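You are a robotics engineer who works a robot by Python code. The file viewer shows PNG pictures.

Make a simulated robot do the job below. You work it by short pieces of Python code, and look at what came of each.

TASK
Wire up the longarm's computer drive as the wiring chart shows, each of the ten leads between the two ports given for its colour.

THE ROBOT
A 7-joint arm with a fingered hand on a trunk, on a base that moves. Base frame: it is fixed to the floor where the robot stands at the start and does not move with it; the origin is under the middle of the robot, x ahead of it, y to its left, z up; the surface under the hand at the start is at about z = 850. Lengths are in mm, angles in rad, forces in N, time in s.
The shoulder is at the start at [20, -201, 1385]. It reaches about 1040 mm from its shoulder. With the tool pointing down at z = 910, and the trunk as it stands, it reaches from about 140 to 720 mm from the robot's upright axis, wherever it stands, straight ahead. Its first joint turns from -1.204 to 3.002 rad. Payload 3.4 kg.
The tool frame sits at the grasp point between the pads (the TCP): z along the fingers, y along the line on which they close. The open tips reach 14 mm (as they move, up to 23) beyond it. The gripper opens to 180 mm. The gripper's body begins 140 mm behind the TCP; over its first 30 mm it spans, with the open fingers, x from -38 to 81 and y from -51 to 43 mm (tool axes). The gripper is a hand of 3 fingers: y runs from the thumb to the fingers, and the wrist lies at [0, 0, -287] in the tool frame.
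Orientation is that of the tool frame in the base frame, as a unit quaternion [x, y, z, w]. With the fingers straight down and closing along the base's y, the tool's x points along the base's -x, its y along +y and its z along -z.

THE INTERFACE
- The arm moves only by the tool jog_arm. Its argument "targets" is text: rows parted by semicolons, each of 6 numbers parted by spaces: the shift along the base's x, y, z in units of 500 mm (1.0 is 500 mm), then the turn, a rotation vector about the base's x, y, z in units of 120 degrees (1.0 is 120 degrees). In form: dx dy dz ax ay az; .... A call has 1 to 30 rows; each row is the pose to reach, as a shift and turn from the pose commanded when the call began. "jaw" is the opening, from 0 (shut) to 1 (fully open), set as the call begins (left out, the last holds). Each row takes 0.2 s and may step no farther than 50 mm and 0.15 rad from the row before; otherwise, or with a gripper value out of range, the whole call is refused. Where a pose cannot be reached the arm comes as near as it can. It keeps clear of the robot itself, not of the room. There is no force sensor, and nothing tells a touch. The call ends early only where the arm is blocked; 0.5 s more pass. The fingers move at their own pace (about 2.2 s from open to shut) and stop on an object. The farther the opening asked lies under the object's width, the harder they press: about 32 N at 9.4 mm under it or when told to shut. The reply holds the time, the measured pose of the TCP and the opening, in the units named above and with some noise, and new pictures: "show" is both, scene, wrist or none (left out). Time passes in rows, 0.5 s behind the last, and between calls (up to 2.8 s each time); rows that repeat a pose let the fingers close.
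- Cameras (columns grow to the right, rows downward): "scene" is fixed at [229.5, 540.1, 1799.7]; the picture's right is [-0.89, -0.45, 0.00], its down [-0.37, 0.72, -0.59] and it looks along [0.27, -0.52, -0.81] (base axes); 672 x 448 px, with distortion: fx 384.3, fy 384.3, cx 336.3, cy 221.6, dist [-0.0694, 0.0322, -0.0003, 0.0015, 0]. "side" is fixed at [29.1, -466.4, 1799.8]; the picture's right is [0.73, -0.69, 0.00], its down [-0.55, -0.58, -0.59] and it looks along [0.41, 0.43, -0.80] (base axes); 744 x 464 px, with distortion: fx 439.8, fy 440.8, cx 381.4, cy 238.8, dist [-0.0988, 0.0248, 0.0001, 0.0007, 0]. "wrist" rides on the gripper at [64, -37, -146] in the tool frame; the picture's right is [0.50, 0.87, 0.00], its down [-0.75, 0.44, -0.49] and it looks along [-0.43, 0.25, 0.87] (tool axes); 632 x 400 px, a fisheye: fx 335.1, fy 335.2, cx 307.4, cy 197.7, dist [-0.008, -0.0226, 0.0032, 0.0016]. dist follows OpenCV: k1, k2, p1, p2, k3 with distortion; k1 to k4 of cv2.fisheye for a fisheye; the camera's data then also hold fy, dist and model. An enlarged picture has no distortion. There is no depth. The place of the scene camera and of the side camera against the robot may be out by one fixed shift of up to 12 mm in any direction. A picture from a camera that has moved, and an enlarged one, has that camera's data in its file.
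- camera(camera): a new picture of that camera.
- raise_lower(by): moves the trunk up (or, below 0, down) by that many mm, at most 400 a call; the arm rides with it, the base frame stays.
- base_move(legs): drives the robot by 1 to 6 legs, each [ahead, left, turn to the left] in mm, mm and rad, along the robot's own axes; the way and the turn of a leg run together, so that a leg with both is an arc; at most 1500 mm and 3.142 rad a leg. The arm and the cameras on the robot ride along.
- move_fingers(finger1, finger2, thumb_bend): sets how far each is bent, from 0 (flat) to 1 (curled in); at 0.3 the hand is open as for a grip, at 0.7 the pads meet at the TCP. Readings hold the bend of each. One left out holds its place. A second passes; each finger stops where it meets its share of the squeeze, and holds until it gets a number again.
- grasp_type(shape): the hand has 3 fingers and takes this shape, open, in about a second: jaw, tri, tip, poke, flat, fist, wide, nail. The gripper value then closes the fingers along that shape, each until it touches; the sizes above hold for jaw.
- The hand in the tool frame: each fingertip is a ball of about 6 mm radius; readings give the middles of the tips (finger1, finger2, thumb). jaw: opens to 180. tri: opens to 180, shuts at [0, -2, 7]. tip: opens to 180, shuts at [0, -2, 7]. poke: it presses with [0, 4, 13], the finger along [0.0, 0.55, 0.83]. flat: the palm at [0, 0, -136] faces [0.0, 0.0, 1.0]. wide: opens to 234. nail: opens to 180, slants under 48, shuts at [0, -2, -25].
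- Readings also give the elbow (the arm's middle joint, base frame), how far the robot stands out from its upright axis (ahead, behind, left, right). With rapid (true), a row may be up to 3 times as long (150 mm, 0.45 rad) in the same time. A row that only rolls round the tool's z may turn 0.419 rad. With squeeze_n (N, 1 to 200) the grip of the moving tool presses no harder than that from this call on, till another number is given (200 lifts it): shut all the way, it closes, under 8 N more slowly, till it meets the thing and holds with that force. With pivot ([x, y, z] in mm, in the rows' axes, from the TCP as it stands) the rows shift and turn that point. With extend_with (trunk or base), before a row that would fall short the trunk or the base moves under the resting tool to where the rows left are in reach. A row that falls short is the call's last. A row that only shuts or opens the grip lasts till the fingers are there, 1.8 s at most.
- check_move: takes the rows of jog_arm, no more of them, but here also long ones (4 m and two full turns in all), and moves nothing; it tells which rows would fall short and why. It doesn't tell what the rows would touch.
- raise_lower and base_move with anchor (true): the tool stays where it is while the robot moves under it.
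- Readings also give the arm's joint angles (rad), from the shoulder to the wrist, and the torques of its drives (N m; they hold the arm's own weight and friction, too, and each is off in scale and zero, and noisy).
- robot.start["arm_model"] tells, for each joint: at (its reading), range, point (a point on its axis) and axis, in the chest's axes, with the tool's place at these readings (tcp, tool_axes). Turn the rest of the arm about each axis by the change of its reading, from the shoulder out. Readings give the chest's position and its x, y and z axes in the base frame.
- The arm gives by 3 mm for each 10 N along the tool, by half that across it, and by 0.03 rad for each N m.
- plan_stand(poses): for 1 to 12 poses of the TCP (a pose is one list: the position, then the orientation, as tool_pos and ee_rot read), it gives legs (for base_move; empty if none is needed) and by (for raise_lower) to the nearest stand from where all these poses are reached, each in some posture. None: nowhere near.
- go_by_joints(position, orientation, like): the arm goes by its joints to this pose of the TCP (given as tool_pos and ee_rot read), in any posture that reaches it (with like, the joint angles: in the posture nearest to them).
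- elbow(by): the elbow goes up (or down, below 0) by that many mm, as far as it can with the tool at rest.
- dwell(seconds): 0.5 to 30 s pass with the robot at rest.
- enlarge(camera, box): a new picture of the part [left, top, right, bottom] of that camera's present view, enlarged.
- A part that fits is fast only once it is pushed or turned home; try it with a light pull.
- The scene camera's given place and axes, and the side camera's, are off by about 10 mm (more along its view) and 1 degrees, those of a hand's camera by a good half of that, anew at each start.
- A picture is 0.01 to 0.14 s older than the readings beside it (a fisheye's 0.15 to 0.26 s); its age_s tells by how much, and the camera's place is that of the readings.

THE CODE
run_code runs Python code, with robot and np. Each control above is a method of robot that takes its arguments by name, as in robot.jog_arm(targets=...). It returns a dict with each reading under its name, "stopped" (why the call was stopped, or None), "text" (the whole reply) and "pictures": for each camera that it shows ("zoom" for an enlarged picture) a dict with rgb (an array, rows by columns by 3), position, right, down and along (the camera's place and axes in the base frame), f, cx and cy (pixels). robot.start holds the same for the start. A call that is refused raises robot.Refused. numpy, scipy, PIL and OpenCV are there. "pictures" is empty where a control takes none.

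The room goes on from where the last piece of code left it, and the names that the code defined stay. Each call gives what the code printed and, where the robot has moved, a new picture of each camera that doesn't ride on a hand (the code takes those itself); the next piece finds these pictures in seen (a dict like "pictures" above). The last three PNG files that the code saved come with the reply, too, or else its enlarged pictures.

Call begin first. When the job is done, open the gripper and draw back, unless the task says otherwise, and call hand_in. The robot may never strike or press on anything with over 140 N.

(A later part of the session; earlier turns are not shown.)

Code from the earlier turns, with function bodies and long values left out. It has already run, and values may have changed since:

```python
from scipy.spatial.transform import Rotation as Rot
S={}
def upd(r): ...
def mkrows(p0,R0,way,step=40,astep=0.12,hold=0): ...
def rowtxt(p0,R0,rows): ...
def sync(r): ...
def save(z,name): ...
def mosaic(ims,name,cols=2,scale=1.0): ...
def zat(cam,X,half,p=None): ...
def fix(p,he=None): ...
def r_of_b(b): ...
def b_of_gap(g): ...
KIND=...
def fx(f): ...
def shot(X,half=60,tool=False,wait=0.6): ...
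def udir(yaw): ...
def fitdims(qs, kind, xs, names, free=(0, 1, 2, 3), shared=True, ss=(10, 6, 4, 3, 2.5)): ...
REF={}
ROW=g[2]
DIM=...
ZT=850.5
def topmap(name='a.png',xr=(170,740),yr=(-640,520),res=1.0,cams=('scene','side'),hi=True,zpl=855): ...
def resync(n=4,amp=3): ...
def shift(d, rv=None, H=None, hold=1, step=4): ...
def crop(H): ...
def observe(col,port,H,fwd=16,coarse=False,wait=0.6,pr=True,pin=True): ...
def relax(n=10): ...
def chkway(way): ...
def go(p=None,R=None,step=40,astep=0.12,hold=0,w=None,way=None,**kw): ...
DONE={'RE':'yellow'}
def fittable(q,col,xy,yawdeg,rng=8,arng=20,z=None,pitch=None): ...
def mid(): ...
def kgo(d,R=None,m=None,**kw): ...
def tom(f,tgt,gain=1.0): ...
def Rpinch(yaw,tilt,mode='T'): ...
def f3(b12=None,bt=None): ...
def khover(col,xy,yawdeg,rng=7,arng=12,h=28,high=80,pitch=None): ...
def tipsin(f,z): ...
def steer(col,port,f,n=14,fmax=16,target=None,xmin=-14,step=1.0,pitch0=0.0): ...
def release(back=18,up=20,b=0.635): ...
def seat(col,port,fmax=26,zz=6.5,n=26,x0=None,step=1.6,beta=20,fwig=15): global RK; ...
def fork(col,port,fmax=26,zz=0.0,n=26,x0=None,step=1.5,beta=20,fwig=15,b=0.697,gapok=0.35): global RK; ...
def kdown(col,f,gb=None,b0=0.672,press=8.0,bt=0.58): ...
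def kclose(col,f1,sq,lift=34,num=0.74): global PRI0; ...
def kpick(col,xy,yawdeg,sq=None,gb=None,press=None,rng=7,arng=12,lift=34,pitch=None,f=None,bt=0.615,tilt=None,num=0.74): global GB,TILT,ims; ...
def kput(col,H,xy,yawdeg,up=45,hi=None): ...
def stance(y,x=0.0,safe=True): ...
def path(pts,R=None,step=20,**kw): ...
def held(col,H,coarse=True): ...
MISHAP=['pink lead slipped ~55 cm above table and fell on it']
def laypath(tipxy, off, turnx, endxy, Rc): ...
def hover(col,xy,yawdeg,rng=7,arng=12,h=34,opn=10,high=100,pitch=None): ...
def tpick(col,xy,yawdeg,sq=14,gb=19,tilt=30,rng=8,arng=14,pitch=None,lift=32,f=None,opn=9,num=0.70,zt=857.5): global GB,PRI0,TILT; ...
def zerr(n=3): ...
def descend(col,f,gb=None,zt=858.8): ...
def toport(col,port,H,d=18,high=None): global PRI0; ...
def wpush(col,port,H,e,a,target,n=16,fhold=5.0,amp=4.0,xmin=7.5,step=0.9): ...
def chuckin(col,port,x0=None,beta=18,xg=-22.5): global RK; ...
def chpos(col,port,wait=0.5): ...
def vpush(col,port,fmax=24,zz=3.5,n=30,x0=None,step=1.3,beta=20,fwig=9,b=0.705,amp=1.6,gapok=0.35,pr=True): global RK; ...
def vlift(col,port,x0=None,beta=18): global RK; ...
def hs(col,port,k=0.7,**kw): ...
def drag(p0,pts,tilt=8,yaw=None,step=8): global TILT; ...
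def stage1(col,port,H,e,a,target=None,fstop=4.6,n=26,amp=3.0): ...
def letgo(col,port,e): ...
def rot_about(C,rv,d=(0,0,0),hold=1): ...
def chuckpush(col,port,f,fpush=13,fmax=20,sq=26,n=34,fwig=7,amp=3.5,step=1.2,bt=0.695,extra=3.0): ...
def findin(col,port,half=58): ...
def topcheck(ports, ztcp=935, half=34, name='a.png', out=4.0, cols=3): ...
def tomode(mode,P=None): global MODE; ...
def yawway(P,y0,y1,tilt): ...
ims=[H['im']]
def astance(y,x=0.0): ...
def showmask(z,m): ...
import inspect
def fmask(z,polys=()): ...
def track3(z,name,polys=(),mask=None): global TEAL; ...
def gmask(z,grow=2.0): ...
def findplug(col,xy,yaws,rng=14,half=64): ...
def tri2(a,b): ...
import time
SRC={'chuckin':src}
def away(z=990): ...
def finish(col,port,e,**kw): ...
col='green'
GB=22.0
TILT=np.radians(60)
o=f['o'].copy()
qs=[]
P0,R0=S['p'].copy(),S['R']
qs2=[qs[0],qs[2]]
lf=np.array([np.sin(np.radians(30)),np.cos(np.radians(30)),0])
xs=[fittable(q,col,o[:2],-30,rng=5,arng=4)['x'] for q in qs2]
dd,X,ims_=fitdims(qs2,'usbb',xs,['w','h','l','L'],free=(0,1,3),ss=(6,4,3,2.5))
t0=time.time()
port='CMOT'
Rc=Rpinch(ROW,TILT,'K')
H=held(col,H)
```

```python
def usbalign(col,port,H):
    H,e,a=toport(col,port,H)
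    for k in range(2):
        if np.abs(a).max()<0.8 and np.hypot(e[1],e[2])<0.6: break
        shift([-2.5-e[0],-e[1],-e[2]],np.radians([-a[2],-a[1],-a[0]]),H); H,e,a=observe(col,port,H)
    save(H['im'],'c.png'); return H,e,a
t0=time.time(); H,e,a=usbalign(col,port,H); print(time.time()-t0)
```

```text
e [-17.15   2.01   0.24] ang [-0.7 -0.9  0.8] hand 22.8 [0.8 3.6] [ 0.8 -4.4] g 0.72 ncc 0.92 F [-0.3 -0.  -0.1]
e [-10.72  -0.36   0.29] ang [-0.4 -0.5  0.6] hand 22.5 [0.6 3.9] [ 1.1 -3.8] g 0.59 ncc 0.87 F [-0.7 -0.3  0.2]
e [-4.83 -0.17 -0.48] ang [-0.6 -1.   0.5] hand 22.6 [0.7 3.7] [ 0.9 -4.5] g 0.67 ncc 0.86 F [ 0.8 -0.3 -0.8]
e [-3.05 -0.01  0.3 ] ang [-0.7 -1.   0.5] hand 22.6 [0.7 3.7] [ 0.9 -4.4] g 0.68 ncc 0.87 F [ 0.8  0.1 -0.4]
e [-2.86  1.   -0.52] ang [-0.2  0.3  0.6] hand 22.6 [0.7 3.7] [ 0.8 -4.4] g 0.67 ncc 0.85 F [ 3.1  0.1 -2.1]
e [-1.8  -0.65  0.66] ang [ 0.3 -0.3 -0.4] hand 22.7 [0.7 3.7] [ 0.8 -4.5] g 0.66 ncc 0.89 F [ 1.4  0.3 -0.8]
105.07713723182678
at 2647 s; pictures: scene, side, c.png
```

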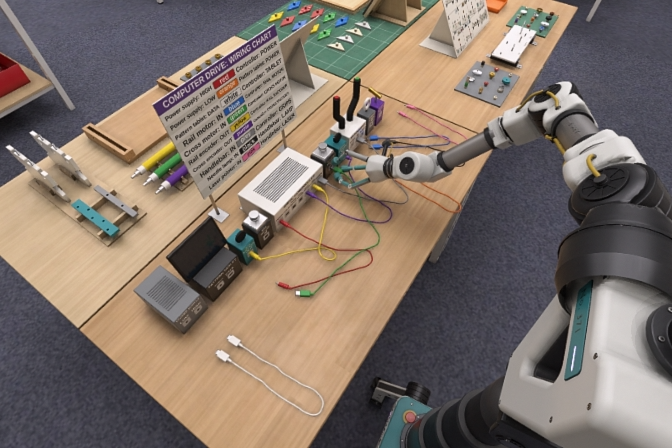

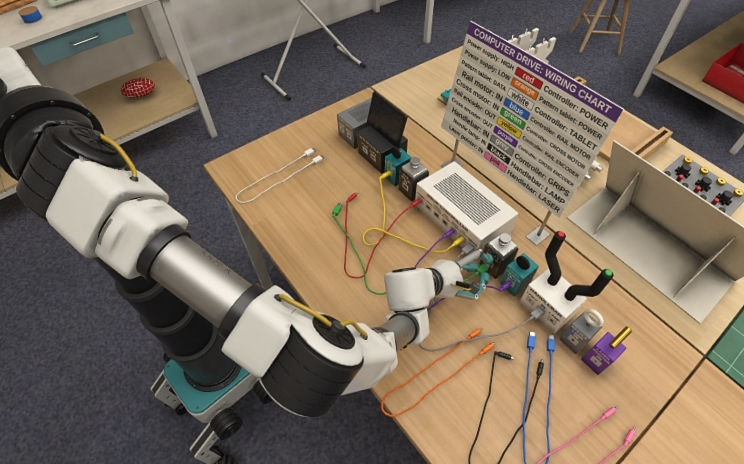

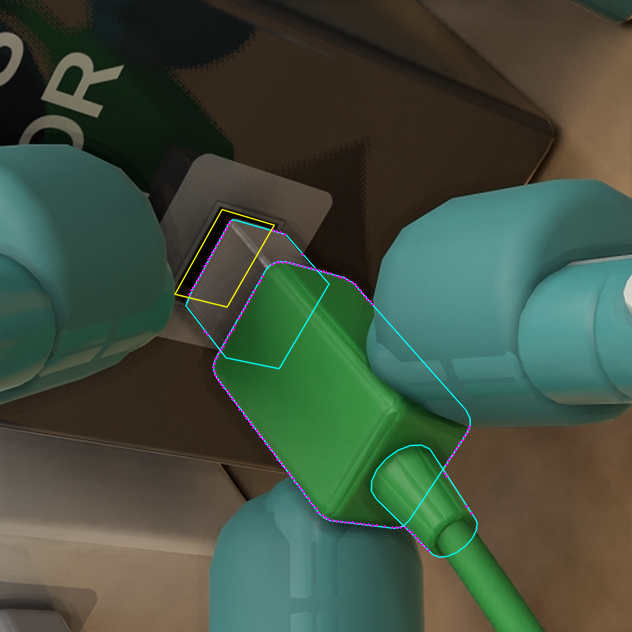

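```python
def usbin(col,port,H,e,a,fstop=12,n=34,amp=2.0,gap=0.4,hmin=17.0):
    l=DIM[KIND[col]]['l']; ims=[]; s_=''; k=0; hi=0; emax=-9; H['pri']=(H['at'][0],H['at'][1],0.5,0.7)
    for i in range(n):
        free=e[0]<-0.4 and H['F'][0]<3; L=H['x'][0]+l; F=H['F'][0]
        if free: d=[0.9,-0.6*e[1],-0.6*e[2]]
        elif e[0]<1.2: d=[1.0 if F<6 else 0.2,-0.5*e[1],-0.5*e[2]]
        else:
            w=amp*(1 if k%2==0 else -1)*(F>6); k+=F>6; da=np.radians(np.clip([(w-a[0])*(1 if F>6 else 0.6),0.6*(-0.5-a[1])],[-4,-2],[4,2]))
            d=[1.2 if F<fstop else 0.4,-da[0]*L,da[1]*L]; H['x'][3:5]+=0.6*da
        shift(d); H,e,a=observe(col,port,H,pin=e[0]<-1.5,coarse=False,pr=False); ims.append(crop(H)); F=H['F'][0]
        s_+=' [%.1f %.1f %.1f a%.0f,%.0f,%.0f h%.0f F%.1f]'%(*e,*a,H['x'][0],F)
        hi=0 if e[0]>emax+0.5 else hi+(F>fstop-0.5); emax=max(emax,e[0]) if hi==0 else emax
        if e[0]>l-gap or hi>=4 or F>fstop+6 or H['x'][0]<hmin or H['good']<0.28 or abs(a[0])>8 or abs(a[1])>8: break
        if e[0]<0.8 and F>7: print('MISSED'); break
    print(s_,S['last']['fingertips'],'g %.2f ncc %.2f'%(H['good'],H['ncc'])); mosaic([ims[0],ims[len(ims)//2],ims[-1]],'a.png',cols=3,scale=0.85); return H,e,a
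t0=time.time(); H,e,a=usbin(col,port,H,e,a); print(time.time()-t0)
```

```text
[-1.0 -0.1 0.1 a0,-1,-0 h23 F1.0] [-1.4 0.2 0.3 a0,-0,-0 h23 F1.6] [0.3 -0.0 0.5 a1,-0,-0 h23 F4.3] [1.0 -0.2 0.4 a1,-0,0 h23 F3.3] [1.0 -0.2 0.5 a0,-1,-0 h22 F4.5] [1.8 -0.2 0.4 a0,-2,1 h22 F7.1] [2.2 -0.1 0.3 a1,-1,0 h21 F6.8] [2.7 -0.1 0.5 a-0,-1,1 h21 F8.0] [2.9 -0.3 0.6 a0,-2,1 h21 F9.1] [4.7 -0.3 0.7 a-0,-1,1 h21 F7.5] [5.3 -0.1 0.5 a2,-1,0 h20 F8.3] [5.6 -0.2 0.6 a-0,-1,0 h20 F11.0] [5.6 -0.2 0.7 a1,-1,0 h20 F10.2] [5.7 -0.2 0.7 a0,-1,1 h19 F11.5] [5.8 -0.2 0.6 a0,-0,1 h19 F14.0] [6.0 -0.2 0.6 a0,-1,0 h19 F15.0] [6.0 -0.3 0.6 a0,-1,0 h19 F13.3] [[10.7, 5.9, 5.8], [-13.1, 6.7, 4.4], [-0.2, -27.4, 6.1]] g 0.79 ncc 0.81
174.23916912078857
at 2667 s; pictures: scene, side, a.png
```

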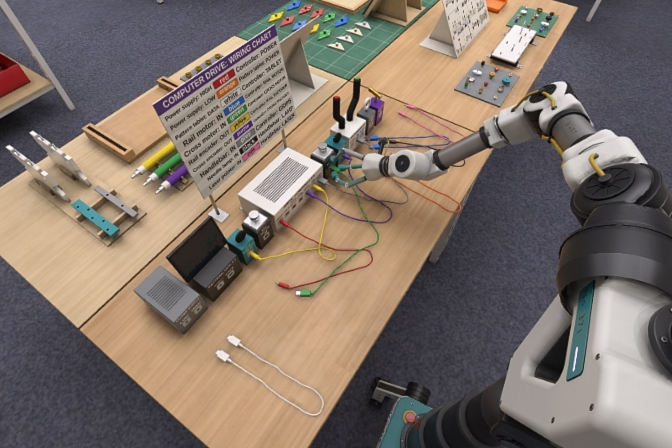

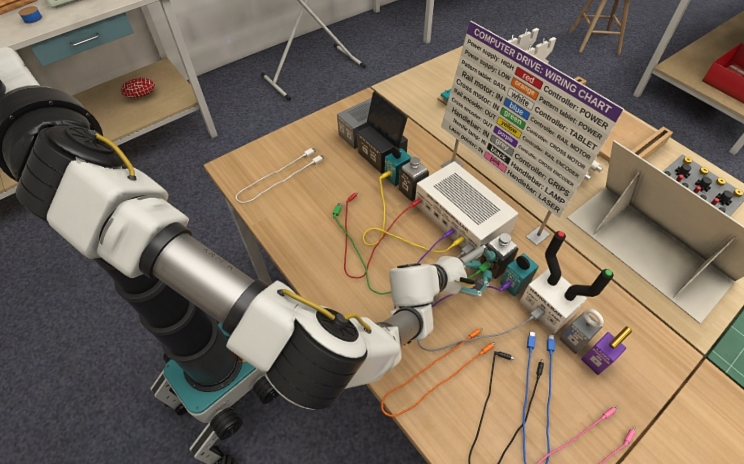

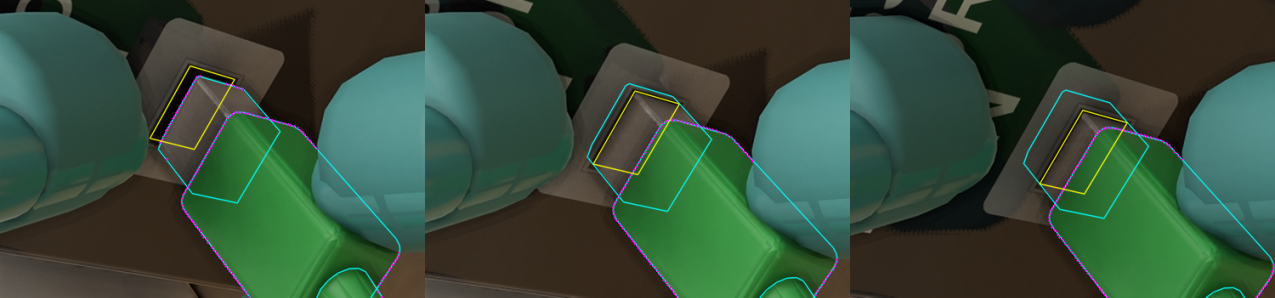

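```python
SRC['fork']=inspect.getsource(fork).replace("f=hang(col,port,half=58,coarse=True); F=f['F']; m=f['tips'][:2].mean(0)","f=hang(col,port,half=58,coarse=True,pr=False); F=f['F']; m=f['tips'][:2].mean(0); print('[d%.1f a%.0f,%.0f m%.0f,%.1f,%.1f F%.0f g%.1f]'%(f['depth'],*f['ang'][:2],*m,F[0],f['good']),end=' ')"); exec(SRC['fork'])
def usbfinish(col,port,e,fmax=28,**kw):
    l=DIM[KIND[col]]['l']; relax(12); release(b=0.64); S['hx']=np.array([e[0]+0.3-l,0,0,0,-0.03,0])
    return fork(col,port,fmax=fmax,fwig=9,n=30,**kw)
t0=time.time(); f=usbfinish(col,port,e); print(time.time()-t0)
```

```text
depth 6.8 ang [-2.1 -0.4  1. ] tips [[-41.1, -15.7, 0.0], [-43.0, 14.4, -0.5], [-26.8, -0.4, 36.5]] g 0.95 ncc 0.95 F [-1.6 -1.5  0.4]
[d7.1 a-3,1 m-37,-0.4,-0.7 F0 g0.7] [d7.0 a-3,1 m-37,-1.0,-1.1 F2 g0.6] [d6.9 a-4,1 m-37,-1.0,-1.3 F5 g0.6] [d7.3 a-1,-1 m-34,-0.5,-1.0 F7 g0.7] [d7.5 a-2,-0 m-34,-1.0,-1.7 F9 g0.7] [d7.5 a-2,-1 m-34,-0.8,-1.6 F9 g0.6] [d7.6 a-4,-2 m-33,-0.3,-1.6 F13 g0.7] [d8.4 a0,-2 m-34,0.2,-1.7 F14 g0.7] [d11.8 a1,-1 m-34,-1.0,-1.1 F13 g0.6] [d12.3 a2,-1 m-34,-0.7,-1.3 F13 g0.7] [d12.3 a1,-1 m-34,-0.9,-1.1 F16 g0.7] [d12.1 a-0,-2 m-34,1.5,-2.1 F15 g0.7] depth 12.6 ang [-1.3  0.5 -0.6] tips [[-46.7, -18.4, 4.1], [-47.5, 15.6, 4.2], [-32.9, -2.1, 42.7]] g 0.85 ncc 0.95 F [ 1.5 -0.2 -1. ]
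GAP -0.3
209.6828634738922
at 2701 s; pictures: scene, side, a.png
```

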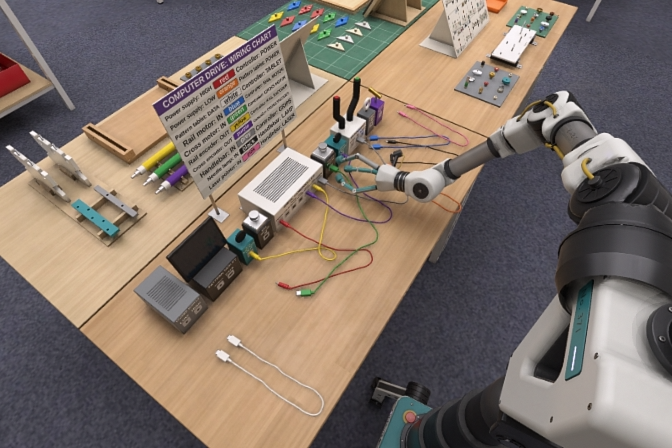

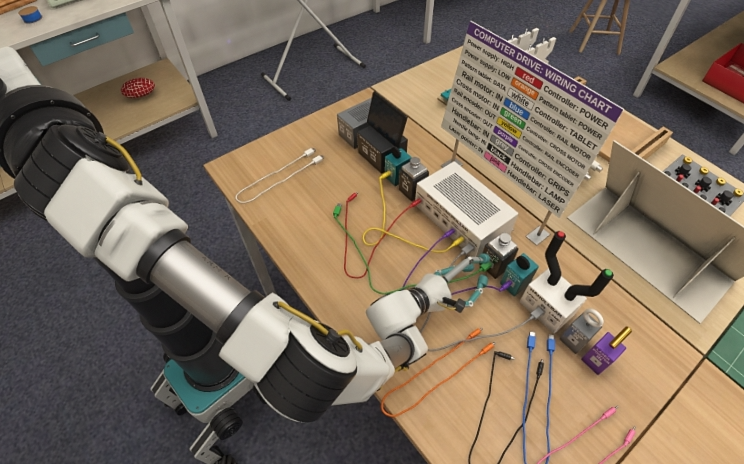

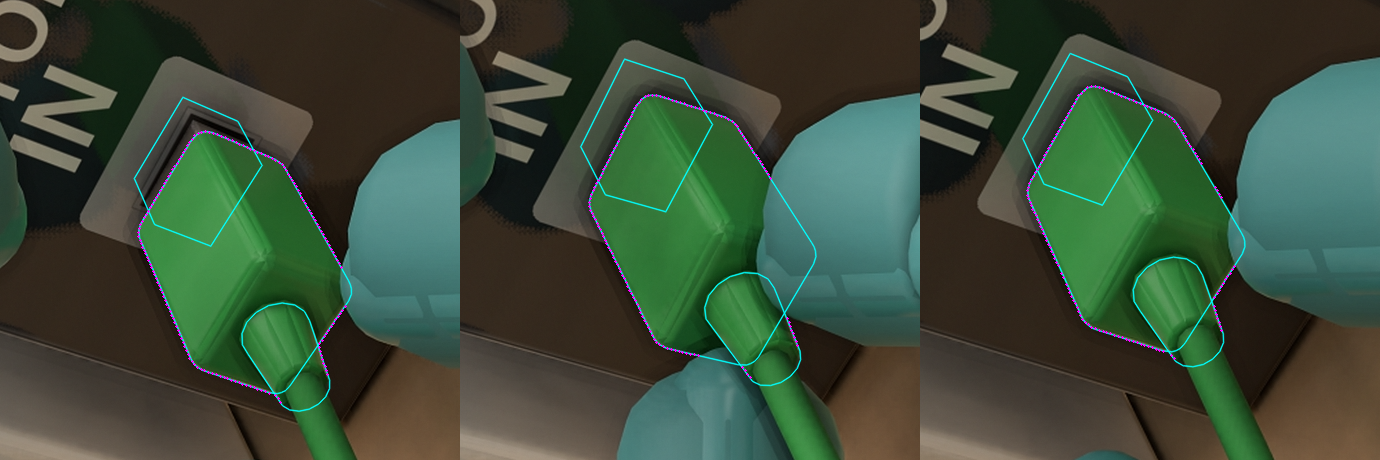

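```python
t0=time.time(); DONE[port]=col; away(960)
topcheck(['CENC','CMOT','CE'],name='b.png')
go(np.r_[545,-120,985],Rpinch(ROW,np.radians(55),'K'),step=25); stance(540); resync()
topmap('a.png',xr=(250,720),yr=(-330,480),res=0.7,cams=('scene',)); print(time.time()-t0)
```

```text
base [-4.4, 539.3, 0.002] tool [540.7, 116.9, 985.8] elbow [65.9, -37.0, 1344.3]
72.98800468444824
at 2724 s; pictures: scene, side, b.png, a.png
```

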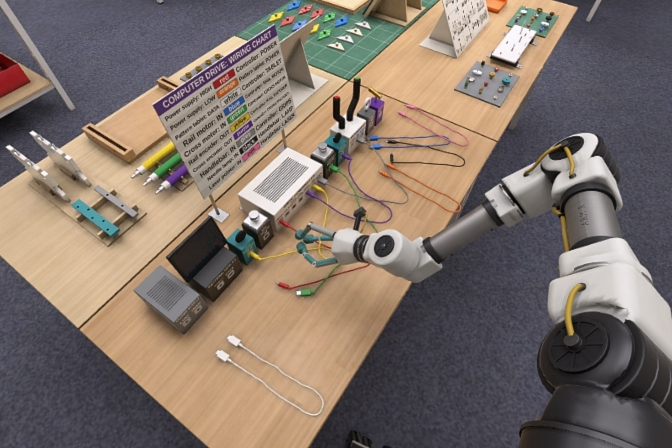

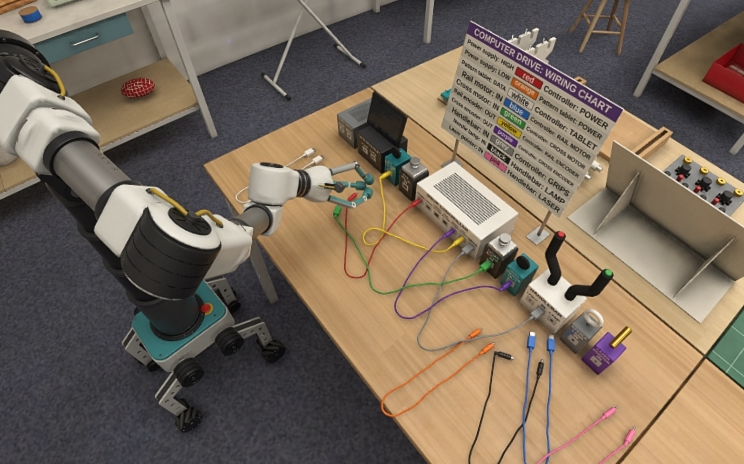

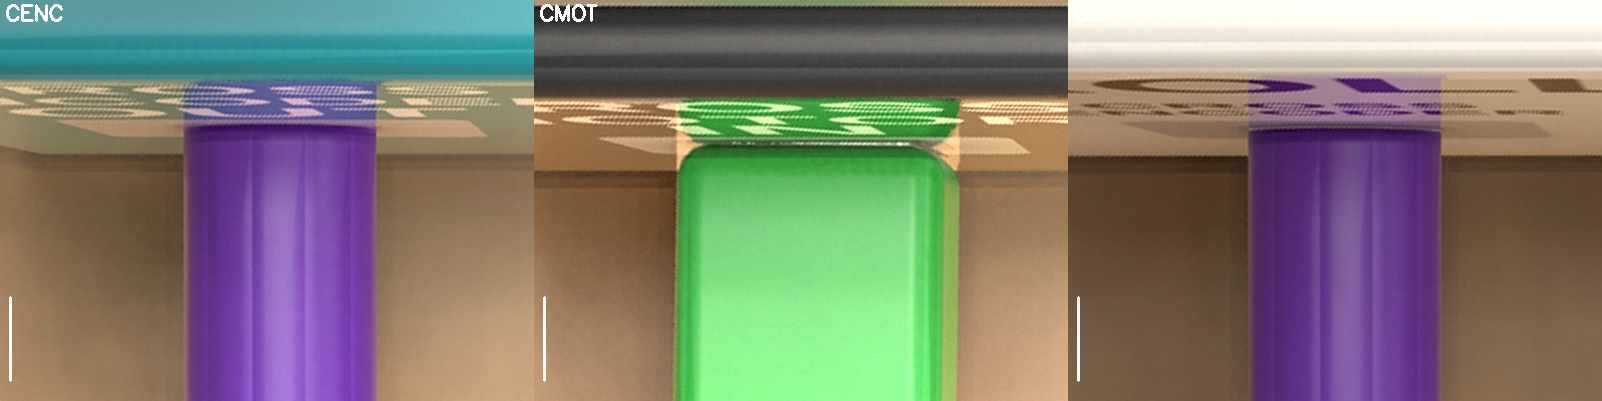

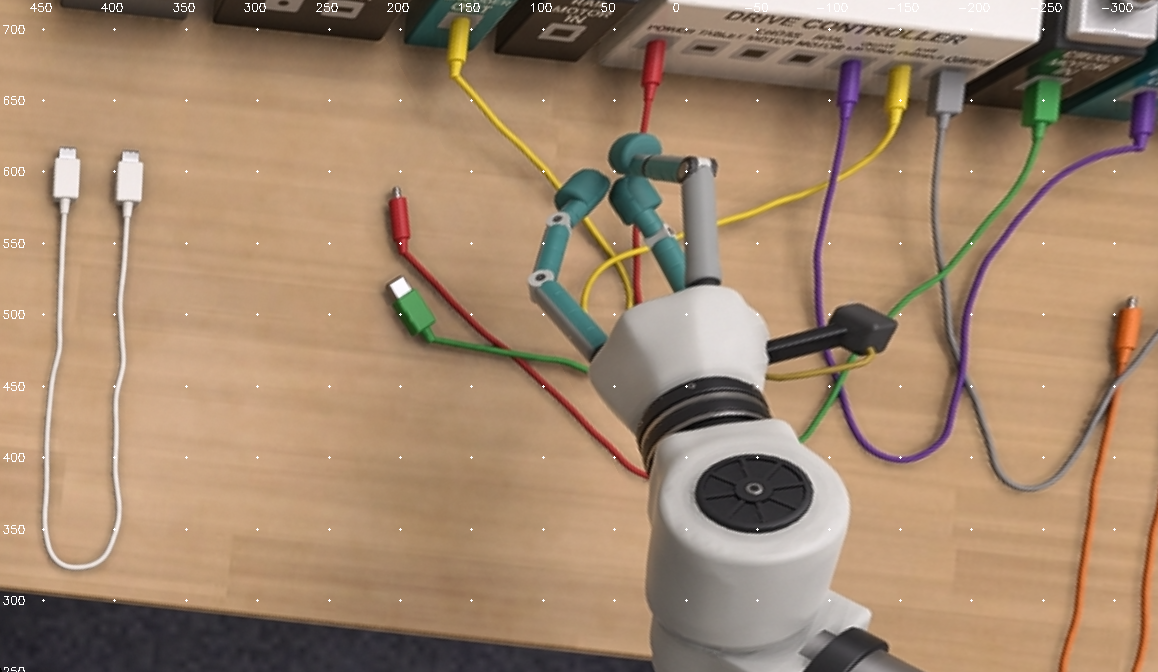

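```python
t0=time.time(); port='CM'
H=kpick(col,(512,197),30,sq=25,rng=8,arng=12); assert H['good']>0.45
path([(495,150,950),(520,60,960),(560,-15,930)],Rpinch(ROW,TILT,'K'),step=16); H=held(col,H); assert H['good']>0.45
H,e,a=usbalign(col,port,H); print(time.time()-t0)
```

```text
hover [511.71 198.49 856.9 ] ypr [32.8   0.17  0.08] good 0.88 rms 0.42 sync [-0.26  1.05  0.17] elbow [74.7, -35.7, 1332.1]
down [511.16 200.29 856.93] ypr [32.71 -0.39 -0.03] good 0.83 rms 0.55 [[-24.4, -19.4, 1.6], [-24.7, 18.7, 0.4]]  -0.9 -3.4 -5.5 -7.0
closed [[6.6, -0.1, 4.0], [-16.2, 5.4, 5.7]] [ 0.2 -0.1  0.2]
held [18.22  1.37  8.95] ypr [  2.09   0.48 -10.63] good 0.39 rms 0.40 [0.7 9.1] balls [1.6 5.2 6.3] [[6.6, -0.1, 4.0], [-16.9, 3.6, 6.5]] [0.71, 0.66]
Traceback (most recent call last):
  File "code206", line 2, in <module>
    H=kpick(col,(512,197),30,sq=25,rng=8,arng=12); assert H['good']>0.45
                                                          ^^^^^^^^^^^^^^
AssertionError
at 2748 s; pictures: scene, side, a.png
```

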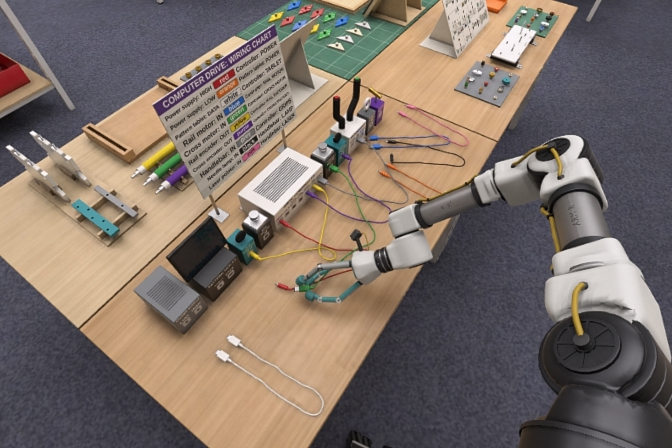

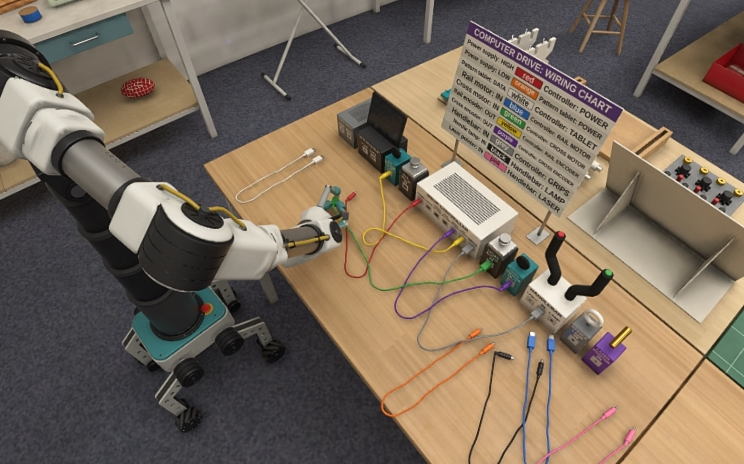

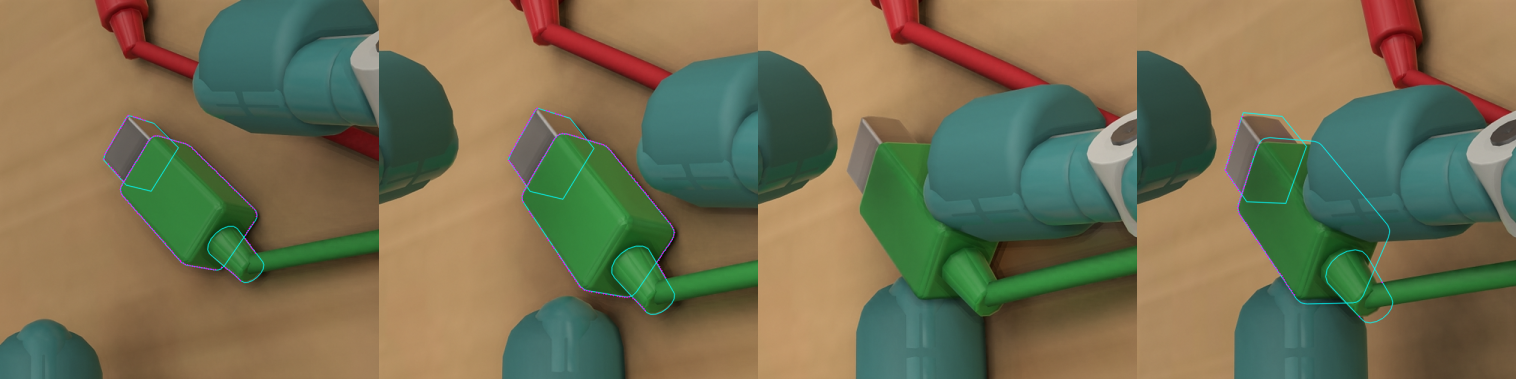

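```python
t0=time.time()
H['x'][1:3]=[3,5]; kput(col,H,(495,205),0)
H=kpick(col,(495,205),0,sq=25,rng=10,arng=20,press=5); print(time.time()-t0)
```

```text
hover [495.41 207.65 856.9 ] ypr [14.97  0.18  0.13] good 0.85 rms 0.46 sync [ 0.76 -0.49 -0.88] elbow [54.6, -17.8, 1268.9]
down [495.4  207.02 856.89] ypr [16.19 -0.06  0.01] good 0.84 rms 0.31 [[-23.0, -16.6, 0.9], [-25.8, 19.3, 0.5]]  -1.2 -2.7 -3.8 -4.7 -5.1
closed [[-5.9, -5.0, -1.2], [-6.7, 5.6, 3.7]] [-0.7 -0.6  0.5]
held [29.22 -5.83 12.98] ypr [-11.8   -7.94   0.03] good 0.03 rms 0.42 [0.3 8.9] balls [-1.1  6.3  9.6] [[-5.9, -5.0, -1.2], [-6.7, 5.6, 3.7]] [0.75, 0.7]
122.22665190696716
at 2780 s; pictures: scene, side, a.png
```

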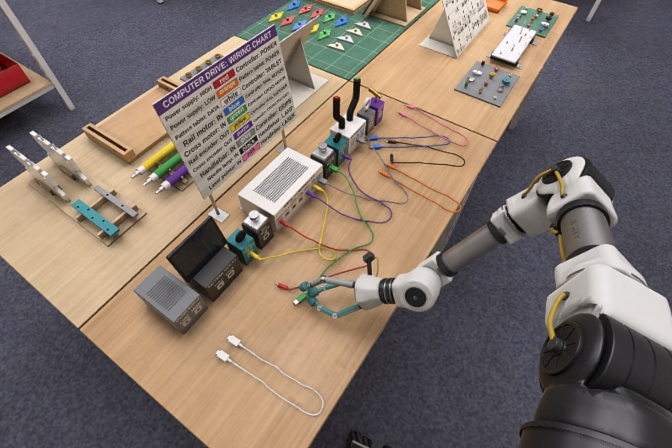

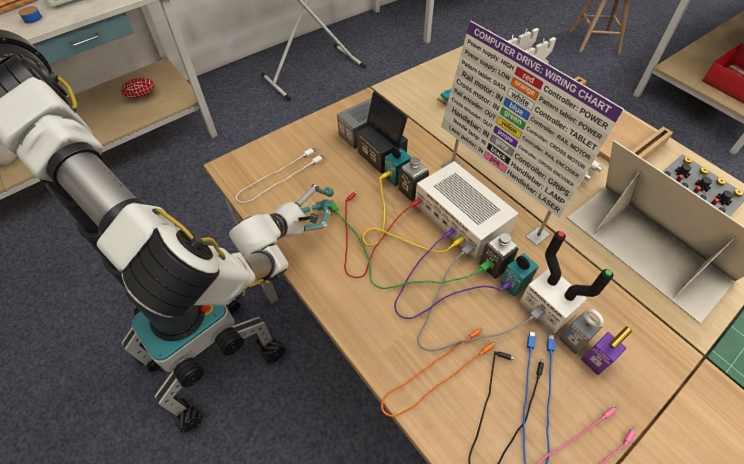

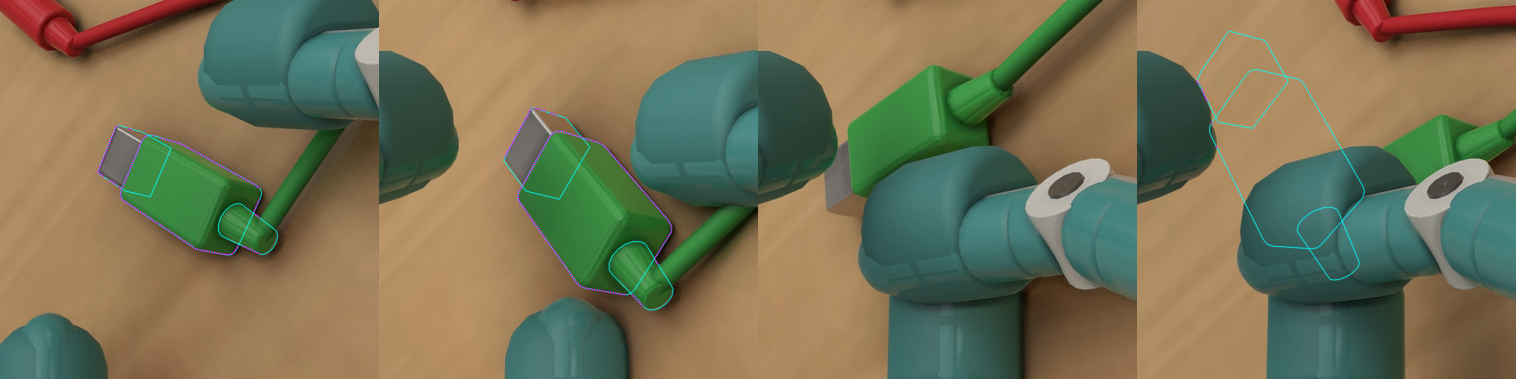

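```python
t0=time.time(); MISHAP.append('green plug spun out of pinch on the table once (no fall)')
f3(0.56,0.56); go(S['p']+[0,0,8],hold=1)
f=findplug(col,(497,208),(70,95),rng=14); print(fx(f)); save(f['im'],'b.png'); assert f['good']>0.6
H=kpick(col,f['o'][:2],np.degrees(f['x'][3]),sq=25,gb=18,press=5); print(time.time()-t0)
```

```text
[507.23 222.37 856.92] ypr [72.36 -0.06  0.  ] good 0.81 rms 0.48
hover [507.71 221.75 856.91] ypr [72.32  0.16 -0.03] good 0.86 rms 0.34 sync [ 0.05 -0.3   0.41] elbow [241.7, 28.3, 1358.5]
down [507.19 223.81 856.92] ypr [72.27 -0.1  -0.03] good 0.83 rms 0.34 [[-19.2, -19.2, 0.6], [-19.9, 15.9, -0.0]]  -0.7 -3.7 -4.5 -3.9 -5.9
closed [[-5.6, -6.1, -2.2], [-3.7, 5.3, 4.4]] [-0.2 -1.4  1. ]
held [13.38  4.26 11.84] ypr [ 17.07 -14.39   0.15] good 0.03 rms 0.46 [0.1 8.4] balls [-0.5  5.2 10.1] [[-6.6, -6.1, -1.3], [-3.7, 5.3, 4.4]] [0.75, 0.71]
107.60100960731506
at 2809 s; pictures: scene, side, b.png, a.png
```

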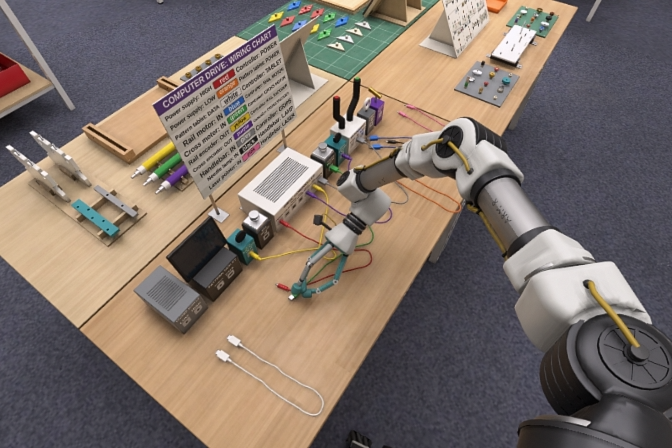

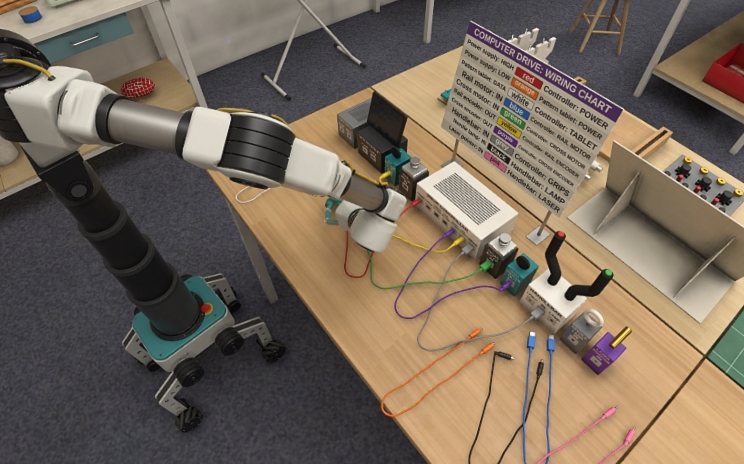

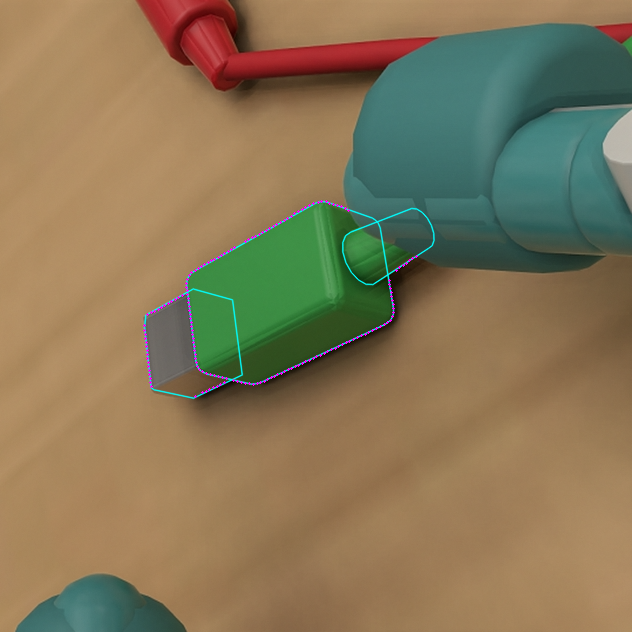

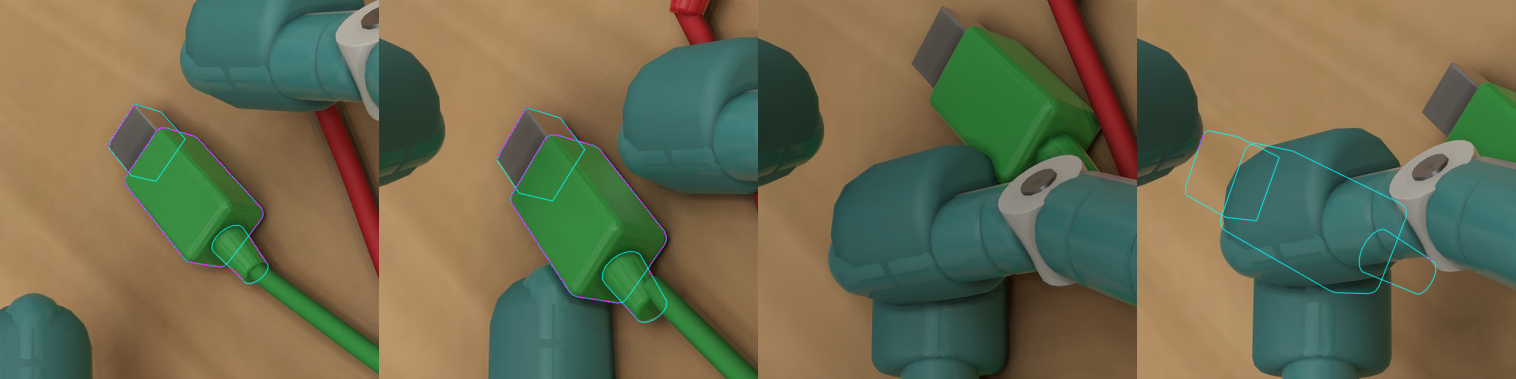

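```python
t0=time.time(); MISHAP[-1]='green plug rolled out of pinch on the table twice (no fall)'
print([round(2*(0.866*r_of_b(b)-6),1) for b in (0.65,0.66,0.67,0.68,0.69,0.70)])
def kpick2(col,xy,yawdeg,sq=22,gb=19,press=8,opn=5,num=0.70,rng=7,arng=12,f=None,bt=0.615,lift=34,tilt=60):
    global GB,TILT,ims
    S['gw']=None; GB=gb; w=DIM[KIND[col]]['w']; TILT=np.radians(tilt)
    f=f or khover(col,xy,yawdeg,rng=rng,arng=arng); ims=[f['im']]
    if f['good']<0.5: save(f['im'],'a.png'); raise Exception('poor fit')
    f1=kdown(col,f,b0=b_of_gap(w+opn),press=press,bt=bt); ims.append(f1['im'])
    H=kclose(col,f1,sq,lift,num); mosaic(ims,'a.png',cols=4,scale=0.6); return H
f3(0.56,0.56); go(S['p']+[0,0,8],hold=1)
f=findplug(col,(527,222),(60,80),rng=14); print(fx(f)); save(f['im'],'b.png'); assert f['good']>0.6
```

```text
[18.5, 14.6, 10.7, 6.7, 2.8, -1.1]
[523.92 218.68 856.92] ypr [75.23  0.14 -0.05] good 0.65 rms 0.44
at 2812 s; pictures: scene, side, b.png
```

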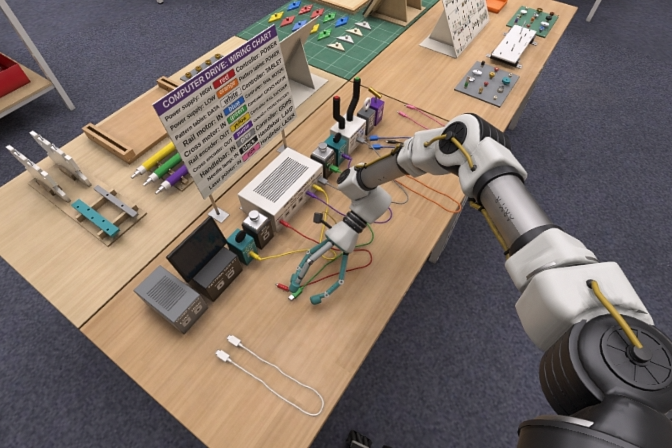

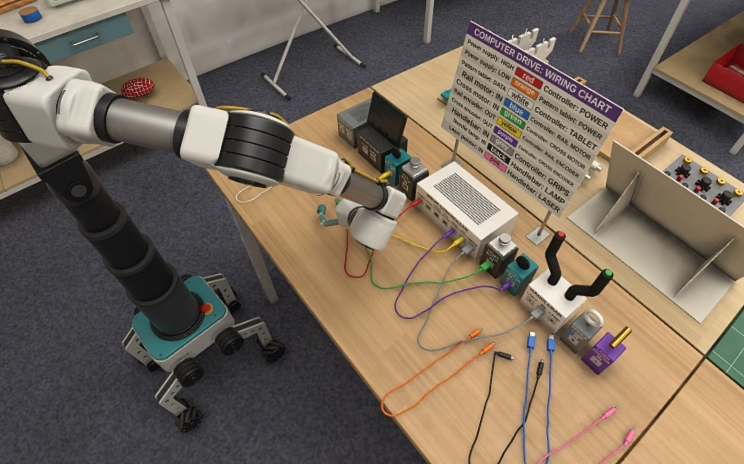

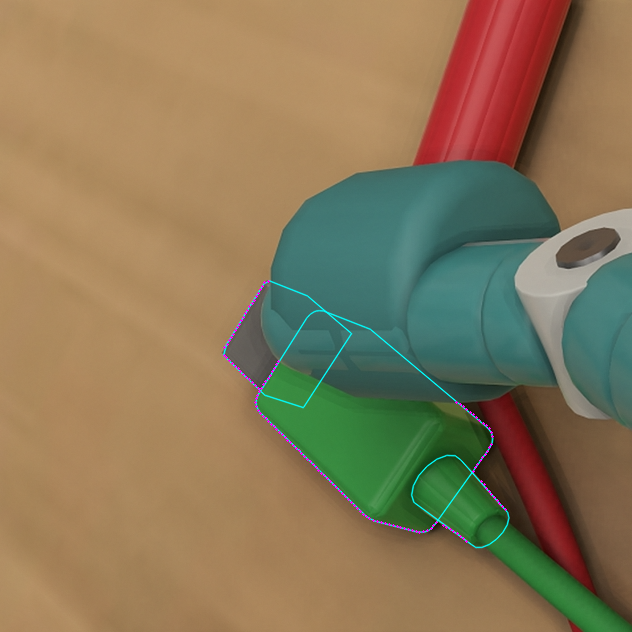

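```python
t0=time.time(); f0=f
go(S['p']+[0,0,60]); go(np.array([520,100,1000.]),Rpinch(ROW,np.radians(45),'K'),step=25); tomode('T')
H=tpick(col,f0['o'][:2],np.degrees(f0['x'][3]),zt=859.5,gb=17,opn=7); print(time.time()-t0)
```

```text
off [  1.59  -1.45 -18.73] [-0.   -0.    0.01]
off [-15.6  93.5 -50.3] [ 0.14 -0.23  1.26]
STOPPED stopped in row 15: the arm was blocked; the commanded pose is now the measured one time: 2817.2
tool_pos: [535.1, 191.6, 952.8]
ee_rot: [-0.318, 0.556, -0.261, 0.722]
width: 50.6
shape: fingers
bend: [0.56, 0.56, 0.56]
fingertips: [[33.8, 18.8, 6.9], [-33.1, 19.5, 6.7], [0.0, -37.0, 7.6]]
joint angles: [0.677, 1.016, -1.932, 1.292, -1.513, -1.4, 0.517]
joint torques: [9.68, 14.13,
Traceback (most recent call last):
  File "code210", line 2, in <module>
    go(S['p']+[0,0,60]); go(np.array([520,100,1000.]),Rpinch(ROW,np.radians(45),'K'),step=25); tomode('T')
                                                                                               ~~~~~~^^^^^
  File "code161", line 10, in tomode
    go(way=way,astep=0.14,step=30)
    ~~^^^^^^^^^^^^^^^^^^^^^^^^^^^^
  File "code61", line 12, in go
    print('STOPPED',r['stopped'],r['text'][:300]); sync(r); raise Exception('stopped')
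                                                            ^^^^^^^^^^^^^^^^^^^^^^^^^^
Exception: stopped
at 2817 s; pictures: scene, side
```

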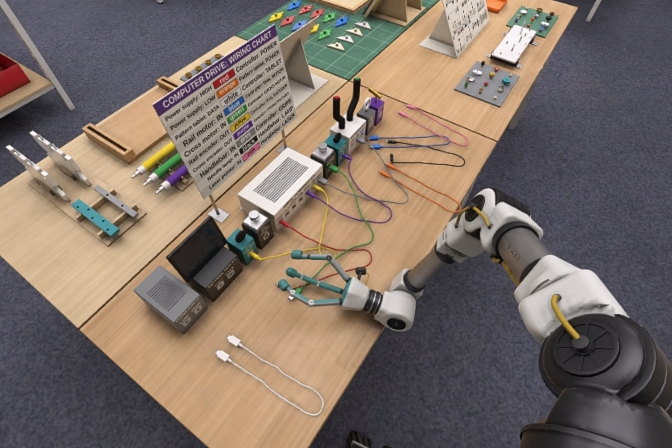

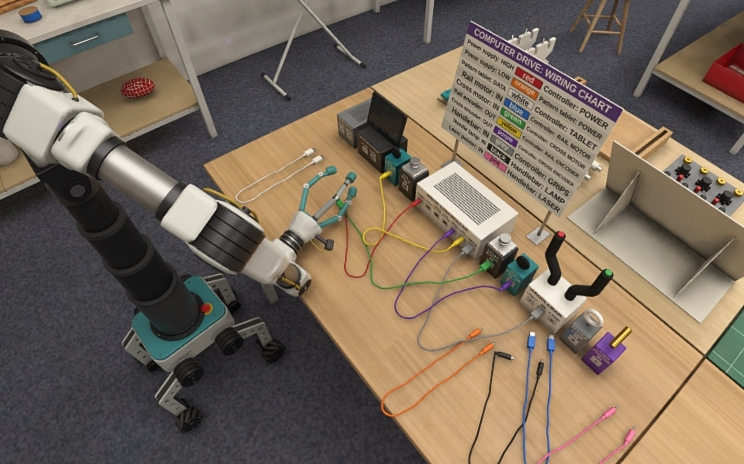

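```python
print(S['last']['text'])
print(robot.start['arm_model'])
z1=zat('side',np.array([270,140,880.]),60); z2=zat('scene',np.array([270,140,880.]),60); mosaic([z1['rgb'],z2['rgb']],'a.png')
```

```text
time: 2817.2
tool_pos: [535.1, 191.6, 952.8]
ee_rot: [-0.318, 0.556, -0.261, 0.722]
width: 50.6
shape: fingers
bend: [0.56, 0.56, 0.56]
fingertips: [[33.8, 18.8, 6.9], [-33.1, 19.5, 6.7], [0.0, -37.0, 7.6]]
joint angles: [0.677, 1.016, -1.932, 1.292, -1.513, -1.4, 0.517]
joint torques: [9.68, 14.13, 4.91, -0.74, 0.37, -0.76, 0.02]
elbow: [153.7, 30.1, 1222.6]
joints allow a turn about the tool's z of: [2.443, -3.491]
trunk travel left (down, up): [-514.0, 29.0]
robot x, y, heading: [-4.5, 539.2, 0.002]
stands out: [562.0, 282.0, 245.0, 593.0]
chest position: [0.8, 534.5, 1407.0]
chest axes: [[1.0, -0.0005, -0.0012], [0.0005, 1.0, 0.0042], [0.0012, -0.0042, 1.0]]
stopped in row 15: the arm was blocked; the commanded pose is now the measured one
{'at': [1.22627, 1.54182, -0.88191, 2.17049, 1.75563, -1.8607, -0.91996], 'range': [[-1.15192, 2.96706], [-0.40143, 2.56563], [-2.56563, 2.56563], [0.03491, 2.51327], [-2.86234, 2.86234], [-2.00713, 2.00713], [-3.00197, 3.00197]], 'point': [[18.0, -117.7, 1.3], [18.0, -192.6, 1.8], [21.1, -308.0, 1.3], [58.6, -576.5, 11.2], [162.9, -536.1, 49.3], [387.0, -447.8, 118.1], [387.2, -448.4, 63.1]], 'axis': [[0.0, -1.0, 0.006], [-0.3365, -0.0057, -0.9417], [0.0272, -0.9996, -0.0037], [-0.3386, -0.0127, 0.9409], [0.7611, 0.5843, 0.2818], [0.6061, -0.7953, 0.012], [0.0039, -0.0122, -0.9999]], 'slides': [False, False, False, False, False, False, False], 'tcp': [388.1, -451.3, -169.1], 'tool_axes': [[-1.0, -0.0003, -0.0039], [-0.0003, 0.9999, -0.0122], [0.0039, -0.0122, -0.9999]]}
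at 2817 s; pictures: a.png
```

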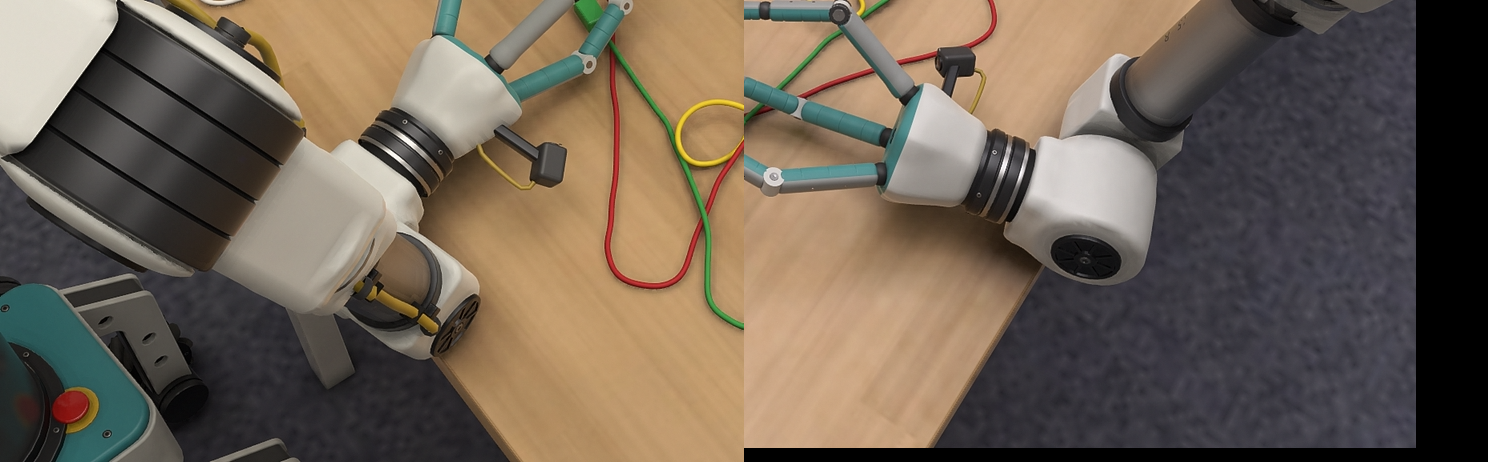

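```python
MISHAP.append('wrist bumped the table front edge once (arm blocked; force unknown) after a move fell short unnoticed')
def go(p=None,R=None,step=40,astep=0.12,hold=0,w=None,way=None,**kw):
    if way is None: way=[(S['p'] if p is None else p,S['R'] if R is None else R)]
    rows=mkrows(S['p'],S['R'],way,step,astep,hold)
    for P_,R_ in rows:
        if (P_+R_.apply([0,0,-287]))[2]<935 and not S.get('lowok'): raise Exception('wrist too low')
    if w is not None: kw['jaw']=float(np.clip(w/180,0,1))
    while rows:
        ch,rows=rows[:30],rows[30:]
        r=upd(robot.jog_arm(targets=rowtxt(S['p'],S['R'],ch),**kw))
        kw.pop('jaw',None)
        if r['stopped']:
            print('STOPPED',r['stopped'],r['text'][-400:]); sync(r); raise Exception('stopped')
        S['p'],S['R']=ch[-1]
        e=np.array(r['tool_pos'])-S['p']; ea=(Rot.from_quat(r['ee_rot'])*S['R'].inv()).as_rotvec()
        if np.linalg.norm(e)>14 or np.linalg.norm(ea)>0.06 or 'short' in r['text']:
            print('SHORT',e,ea,r['text'][-400:]); sync(r); raise Exception('short')
    return r
sync(S['last']); S['lowok']=True
print(chkway([(S['p']+[0,0,120],S['R'])]))
r=go(S['p']+[0,0,120],step=15); S['lowok']=False; print(r['text'])
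way=[(np.array([520,100,1020.]),Rpinch(ROW,np.radians(45),'K'))]; print(chkway(way))
```

```text
every row is in reach
time: 2819.3
tool_pos: [534.8, 192.0, 1073.5]
ee_rot: [-0.318, 0.556, -0.26, 0.722]
width: 50.6
shape: fingers
bend: [0.56, 0.56, 0.56]
fingertips: [[33.8, 18.8, 6.9], [-33.1, 19.5, 6.7], [0.0, -37.0, 7.6]]
joint angles: [0.796, 1.285, -1.866, 1.691, -1.532, -1.234, 0.372]
joint torques: [9.29, 15.83, 6.57, 0.87, 0.18, -0.55, 0.04]
elbow: [114.5, -18.8, 1305.3]
joints allow a turn about the tool's z of: [2.618, -3.316]
trunk travel left (down, up): [-514.0, 29.0]
robot x, y, heading: [-4.4, 539.2, 0.002]
stands out: [562.0, 282.0, 245.0, 640.0]
chest position: [0.8, 532.7, 1407.3]
chest axes: [[1.0, -0.0004, -0.0019], [0.0005, 1.0, 0.0057], [0.0019, -0.0057, 1.0]]
every row is in reach
at 2819 s; pictures: scene, side
```

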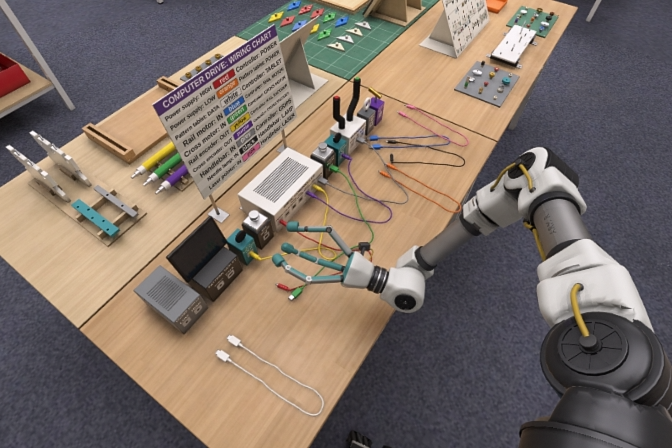

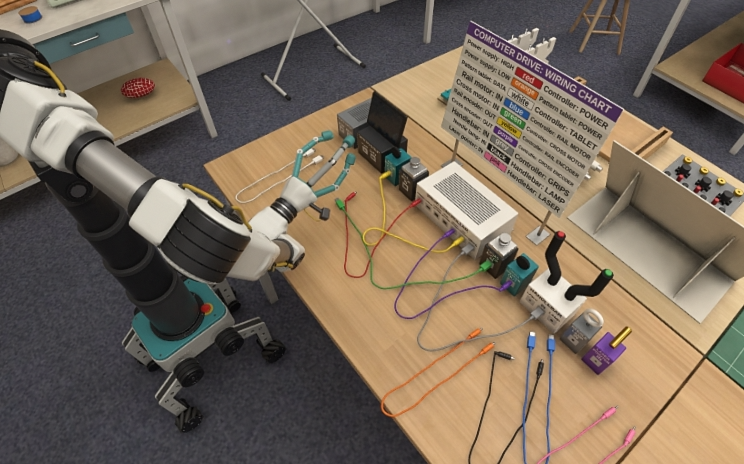

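```python
t0=time.time()
go(way=way,step=25); MODE='K'; resync(); tomode('T'); stance(590); resync()
H=tpick(col,f0['o'][:2],np.degrees(f0['x'][3]),zt=859.5,gb=17,opn=7); print(time.time()-t0,S['last']['joint angles'])
```

```text
base [5.0, 596.5, 0.001] tool [556.0, 165.7, 1004.2] elbow [68.8, 16.2, 1360.4]
hover [525.28 216.3  856.92] ypr [75.51  0.13  0.07] good 0.86 rms 0.55 sync [-0.08  8.14  2.91] elbow [150.7, 44.3, 1314.7]
zerr [-0.7 -0.4 -0.3]
down [524.29 216.49 856.93] ypr [75.5   0.06  0.04] good 0.82 rms 0.43 [[-14.8, 18.9, 3.6], [-15.1, -18.8, 4.1]] [-0.1 -0.2  0.3]
closed [[6.4, 4.7, 7.3], [-16.7, 9.0, 10.8]] [ 1.8 -0.5 -5. ]
held [ 9.45 -2.17  0.28] ypr [-5.37  2.04  1.12] good 0.21 rms 0.32 [-1.3  0.6] [[4.1, 3.1, 7.2], [-20.1, 6.3, 11.1]] [0.7, 0.63]
Traceback (most recent call last):
  File "code213", line 3, in <module>
    H=tpick(col,f0['o'][:2],np.degrees(f0['x'][3]),zt=859.5,gb=17,opn=7); print(time.time()-t0,S['last']['joint angles'])
  File "code139", line 12, in tpick
    if T[0,0]-T[1,0]<16 or H['good']<0.3: raise Exception('empty')
                                          ^^^^^^^^^^^^^^^^^^^^^^^^
Exception: empty
at 2861 s; pictures: scene, side, a.png
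```

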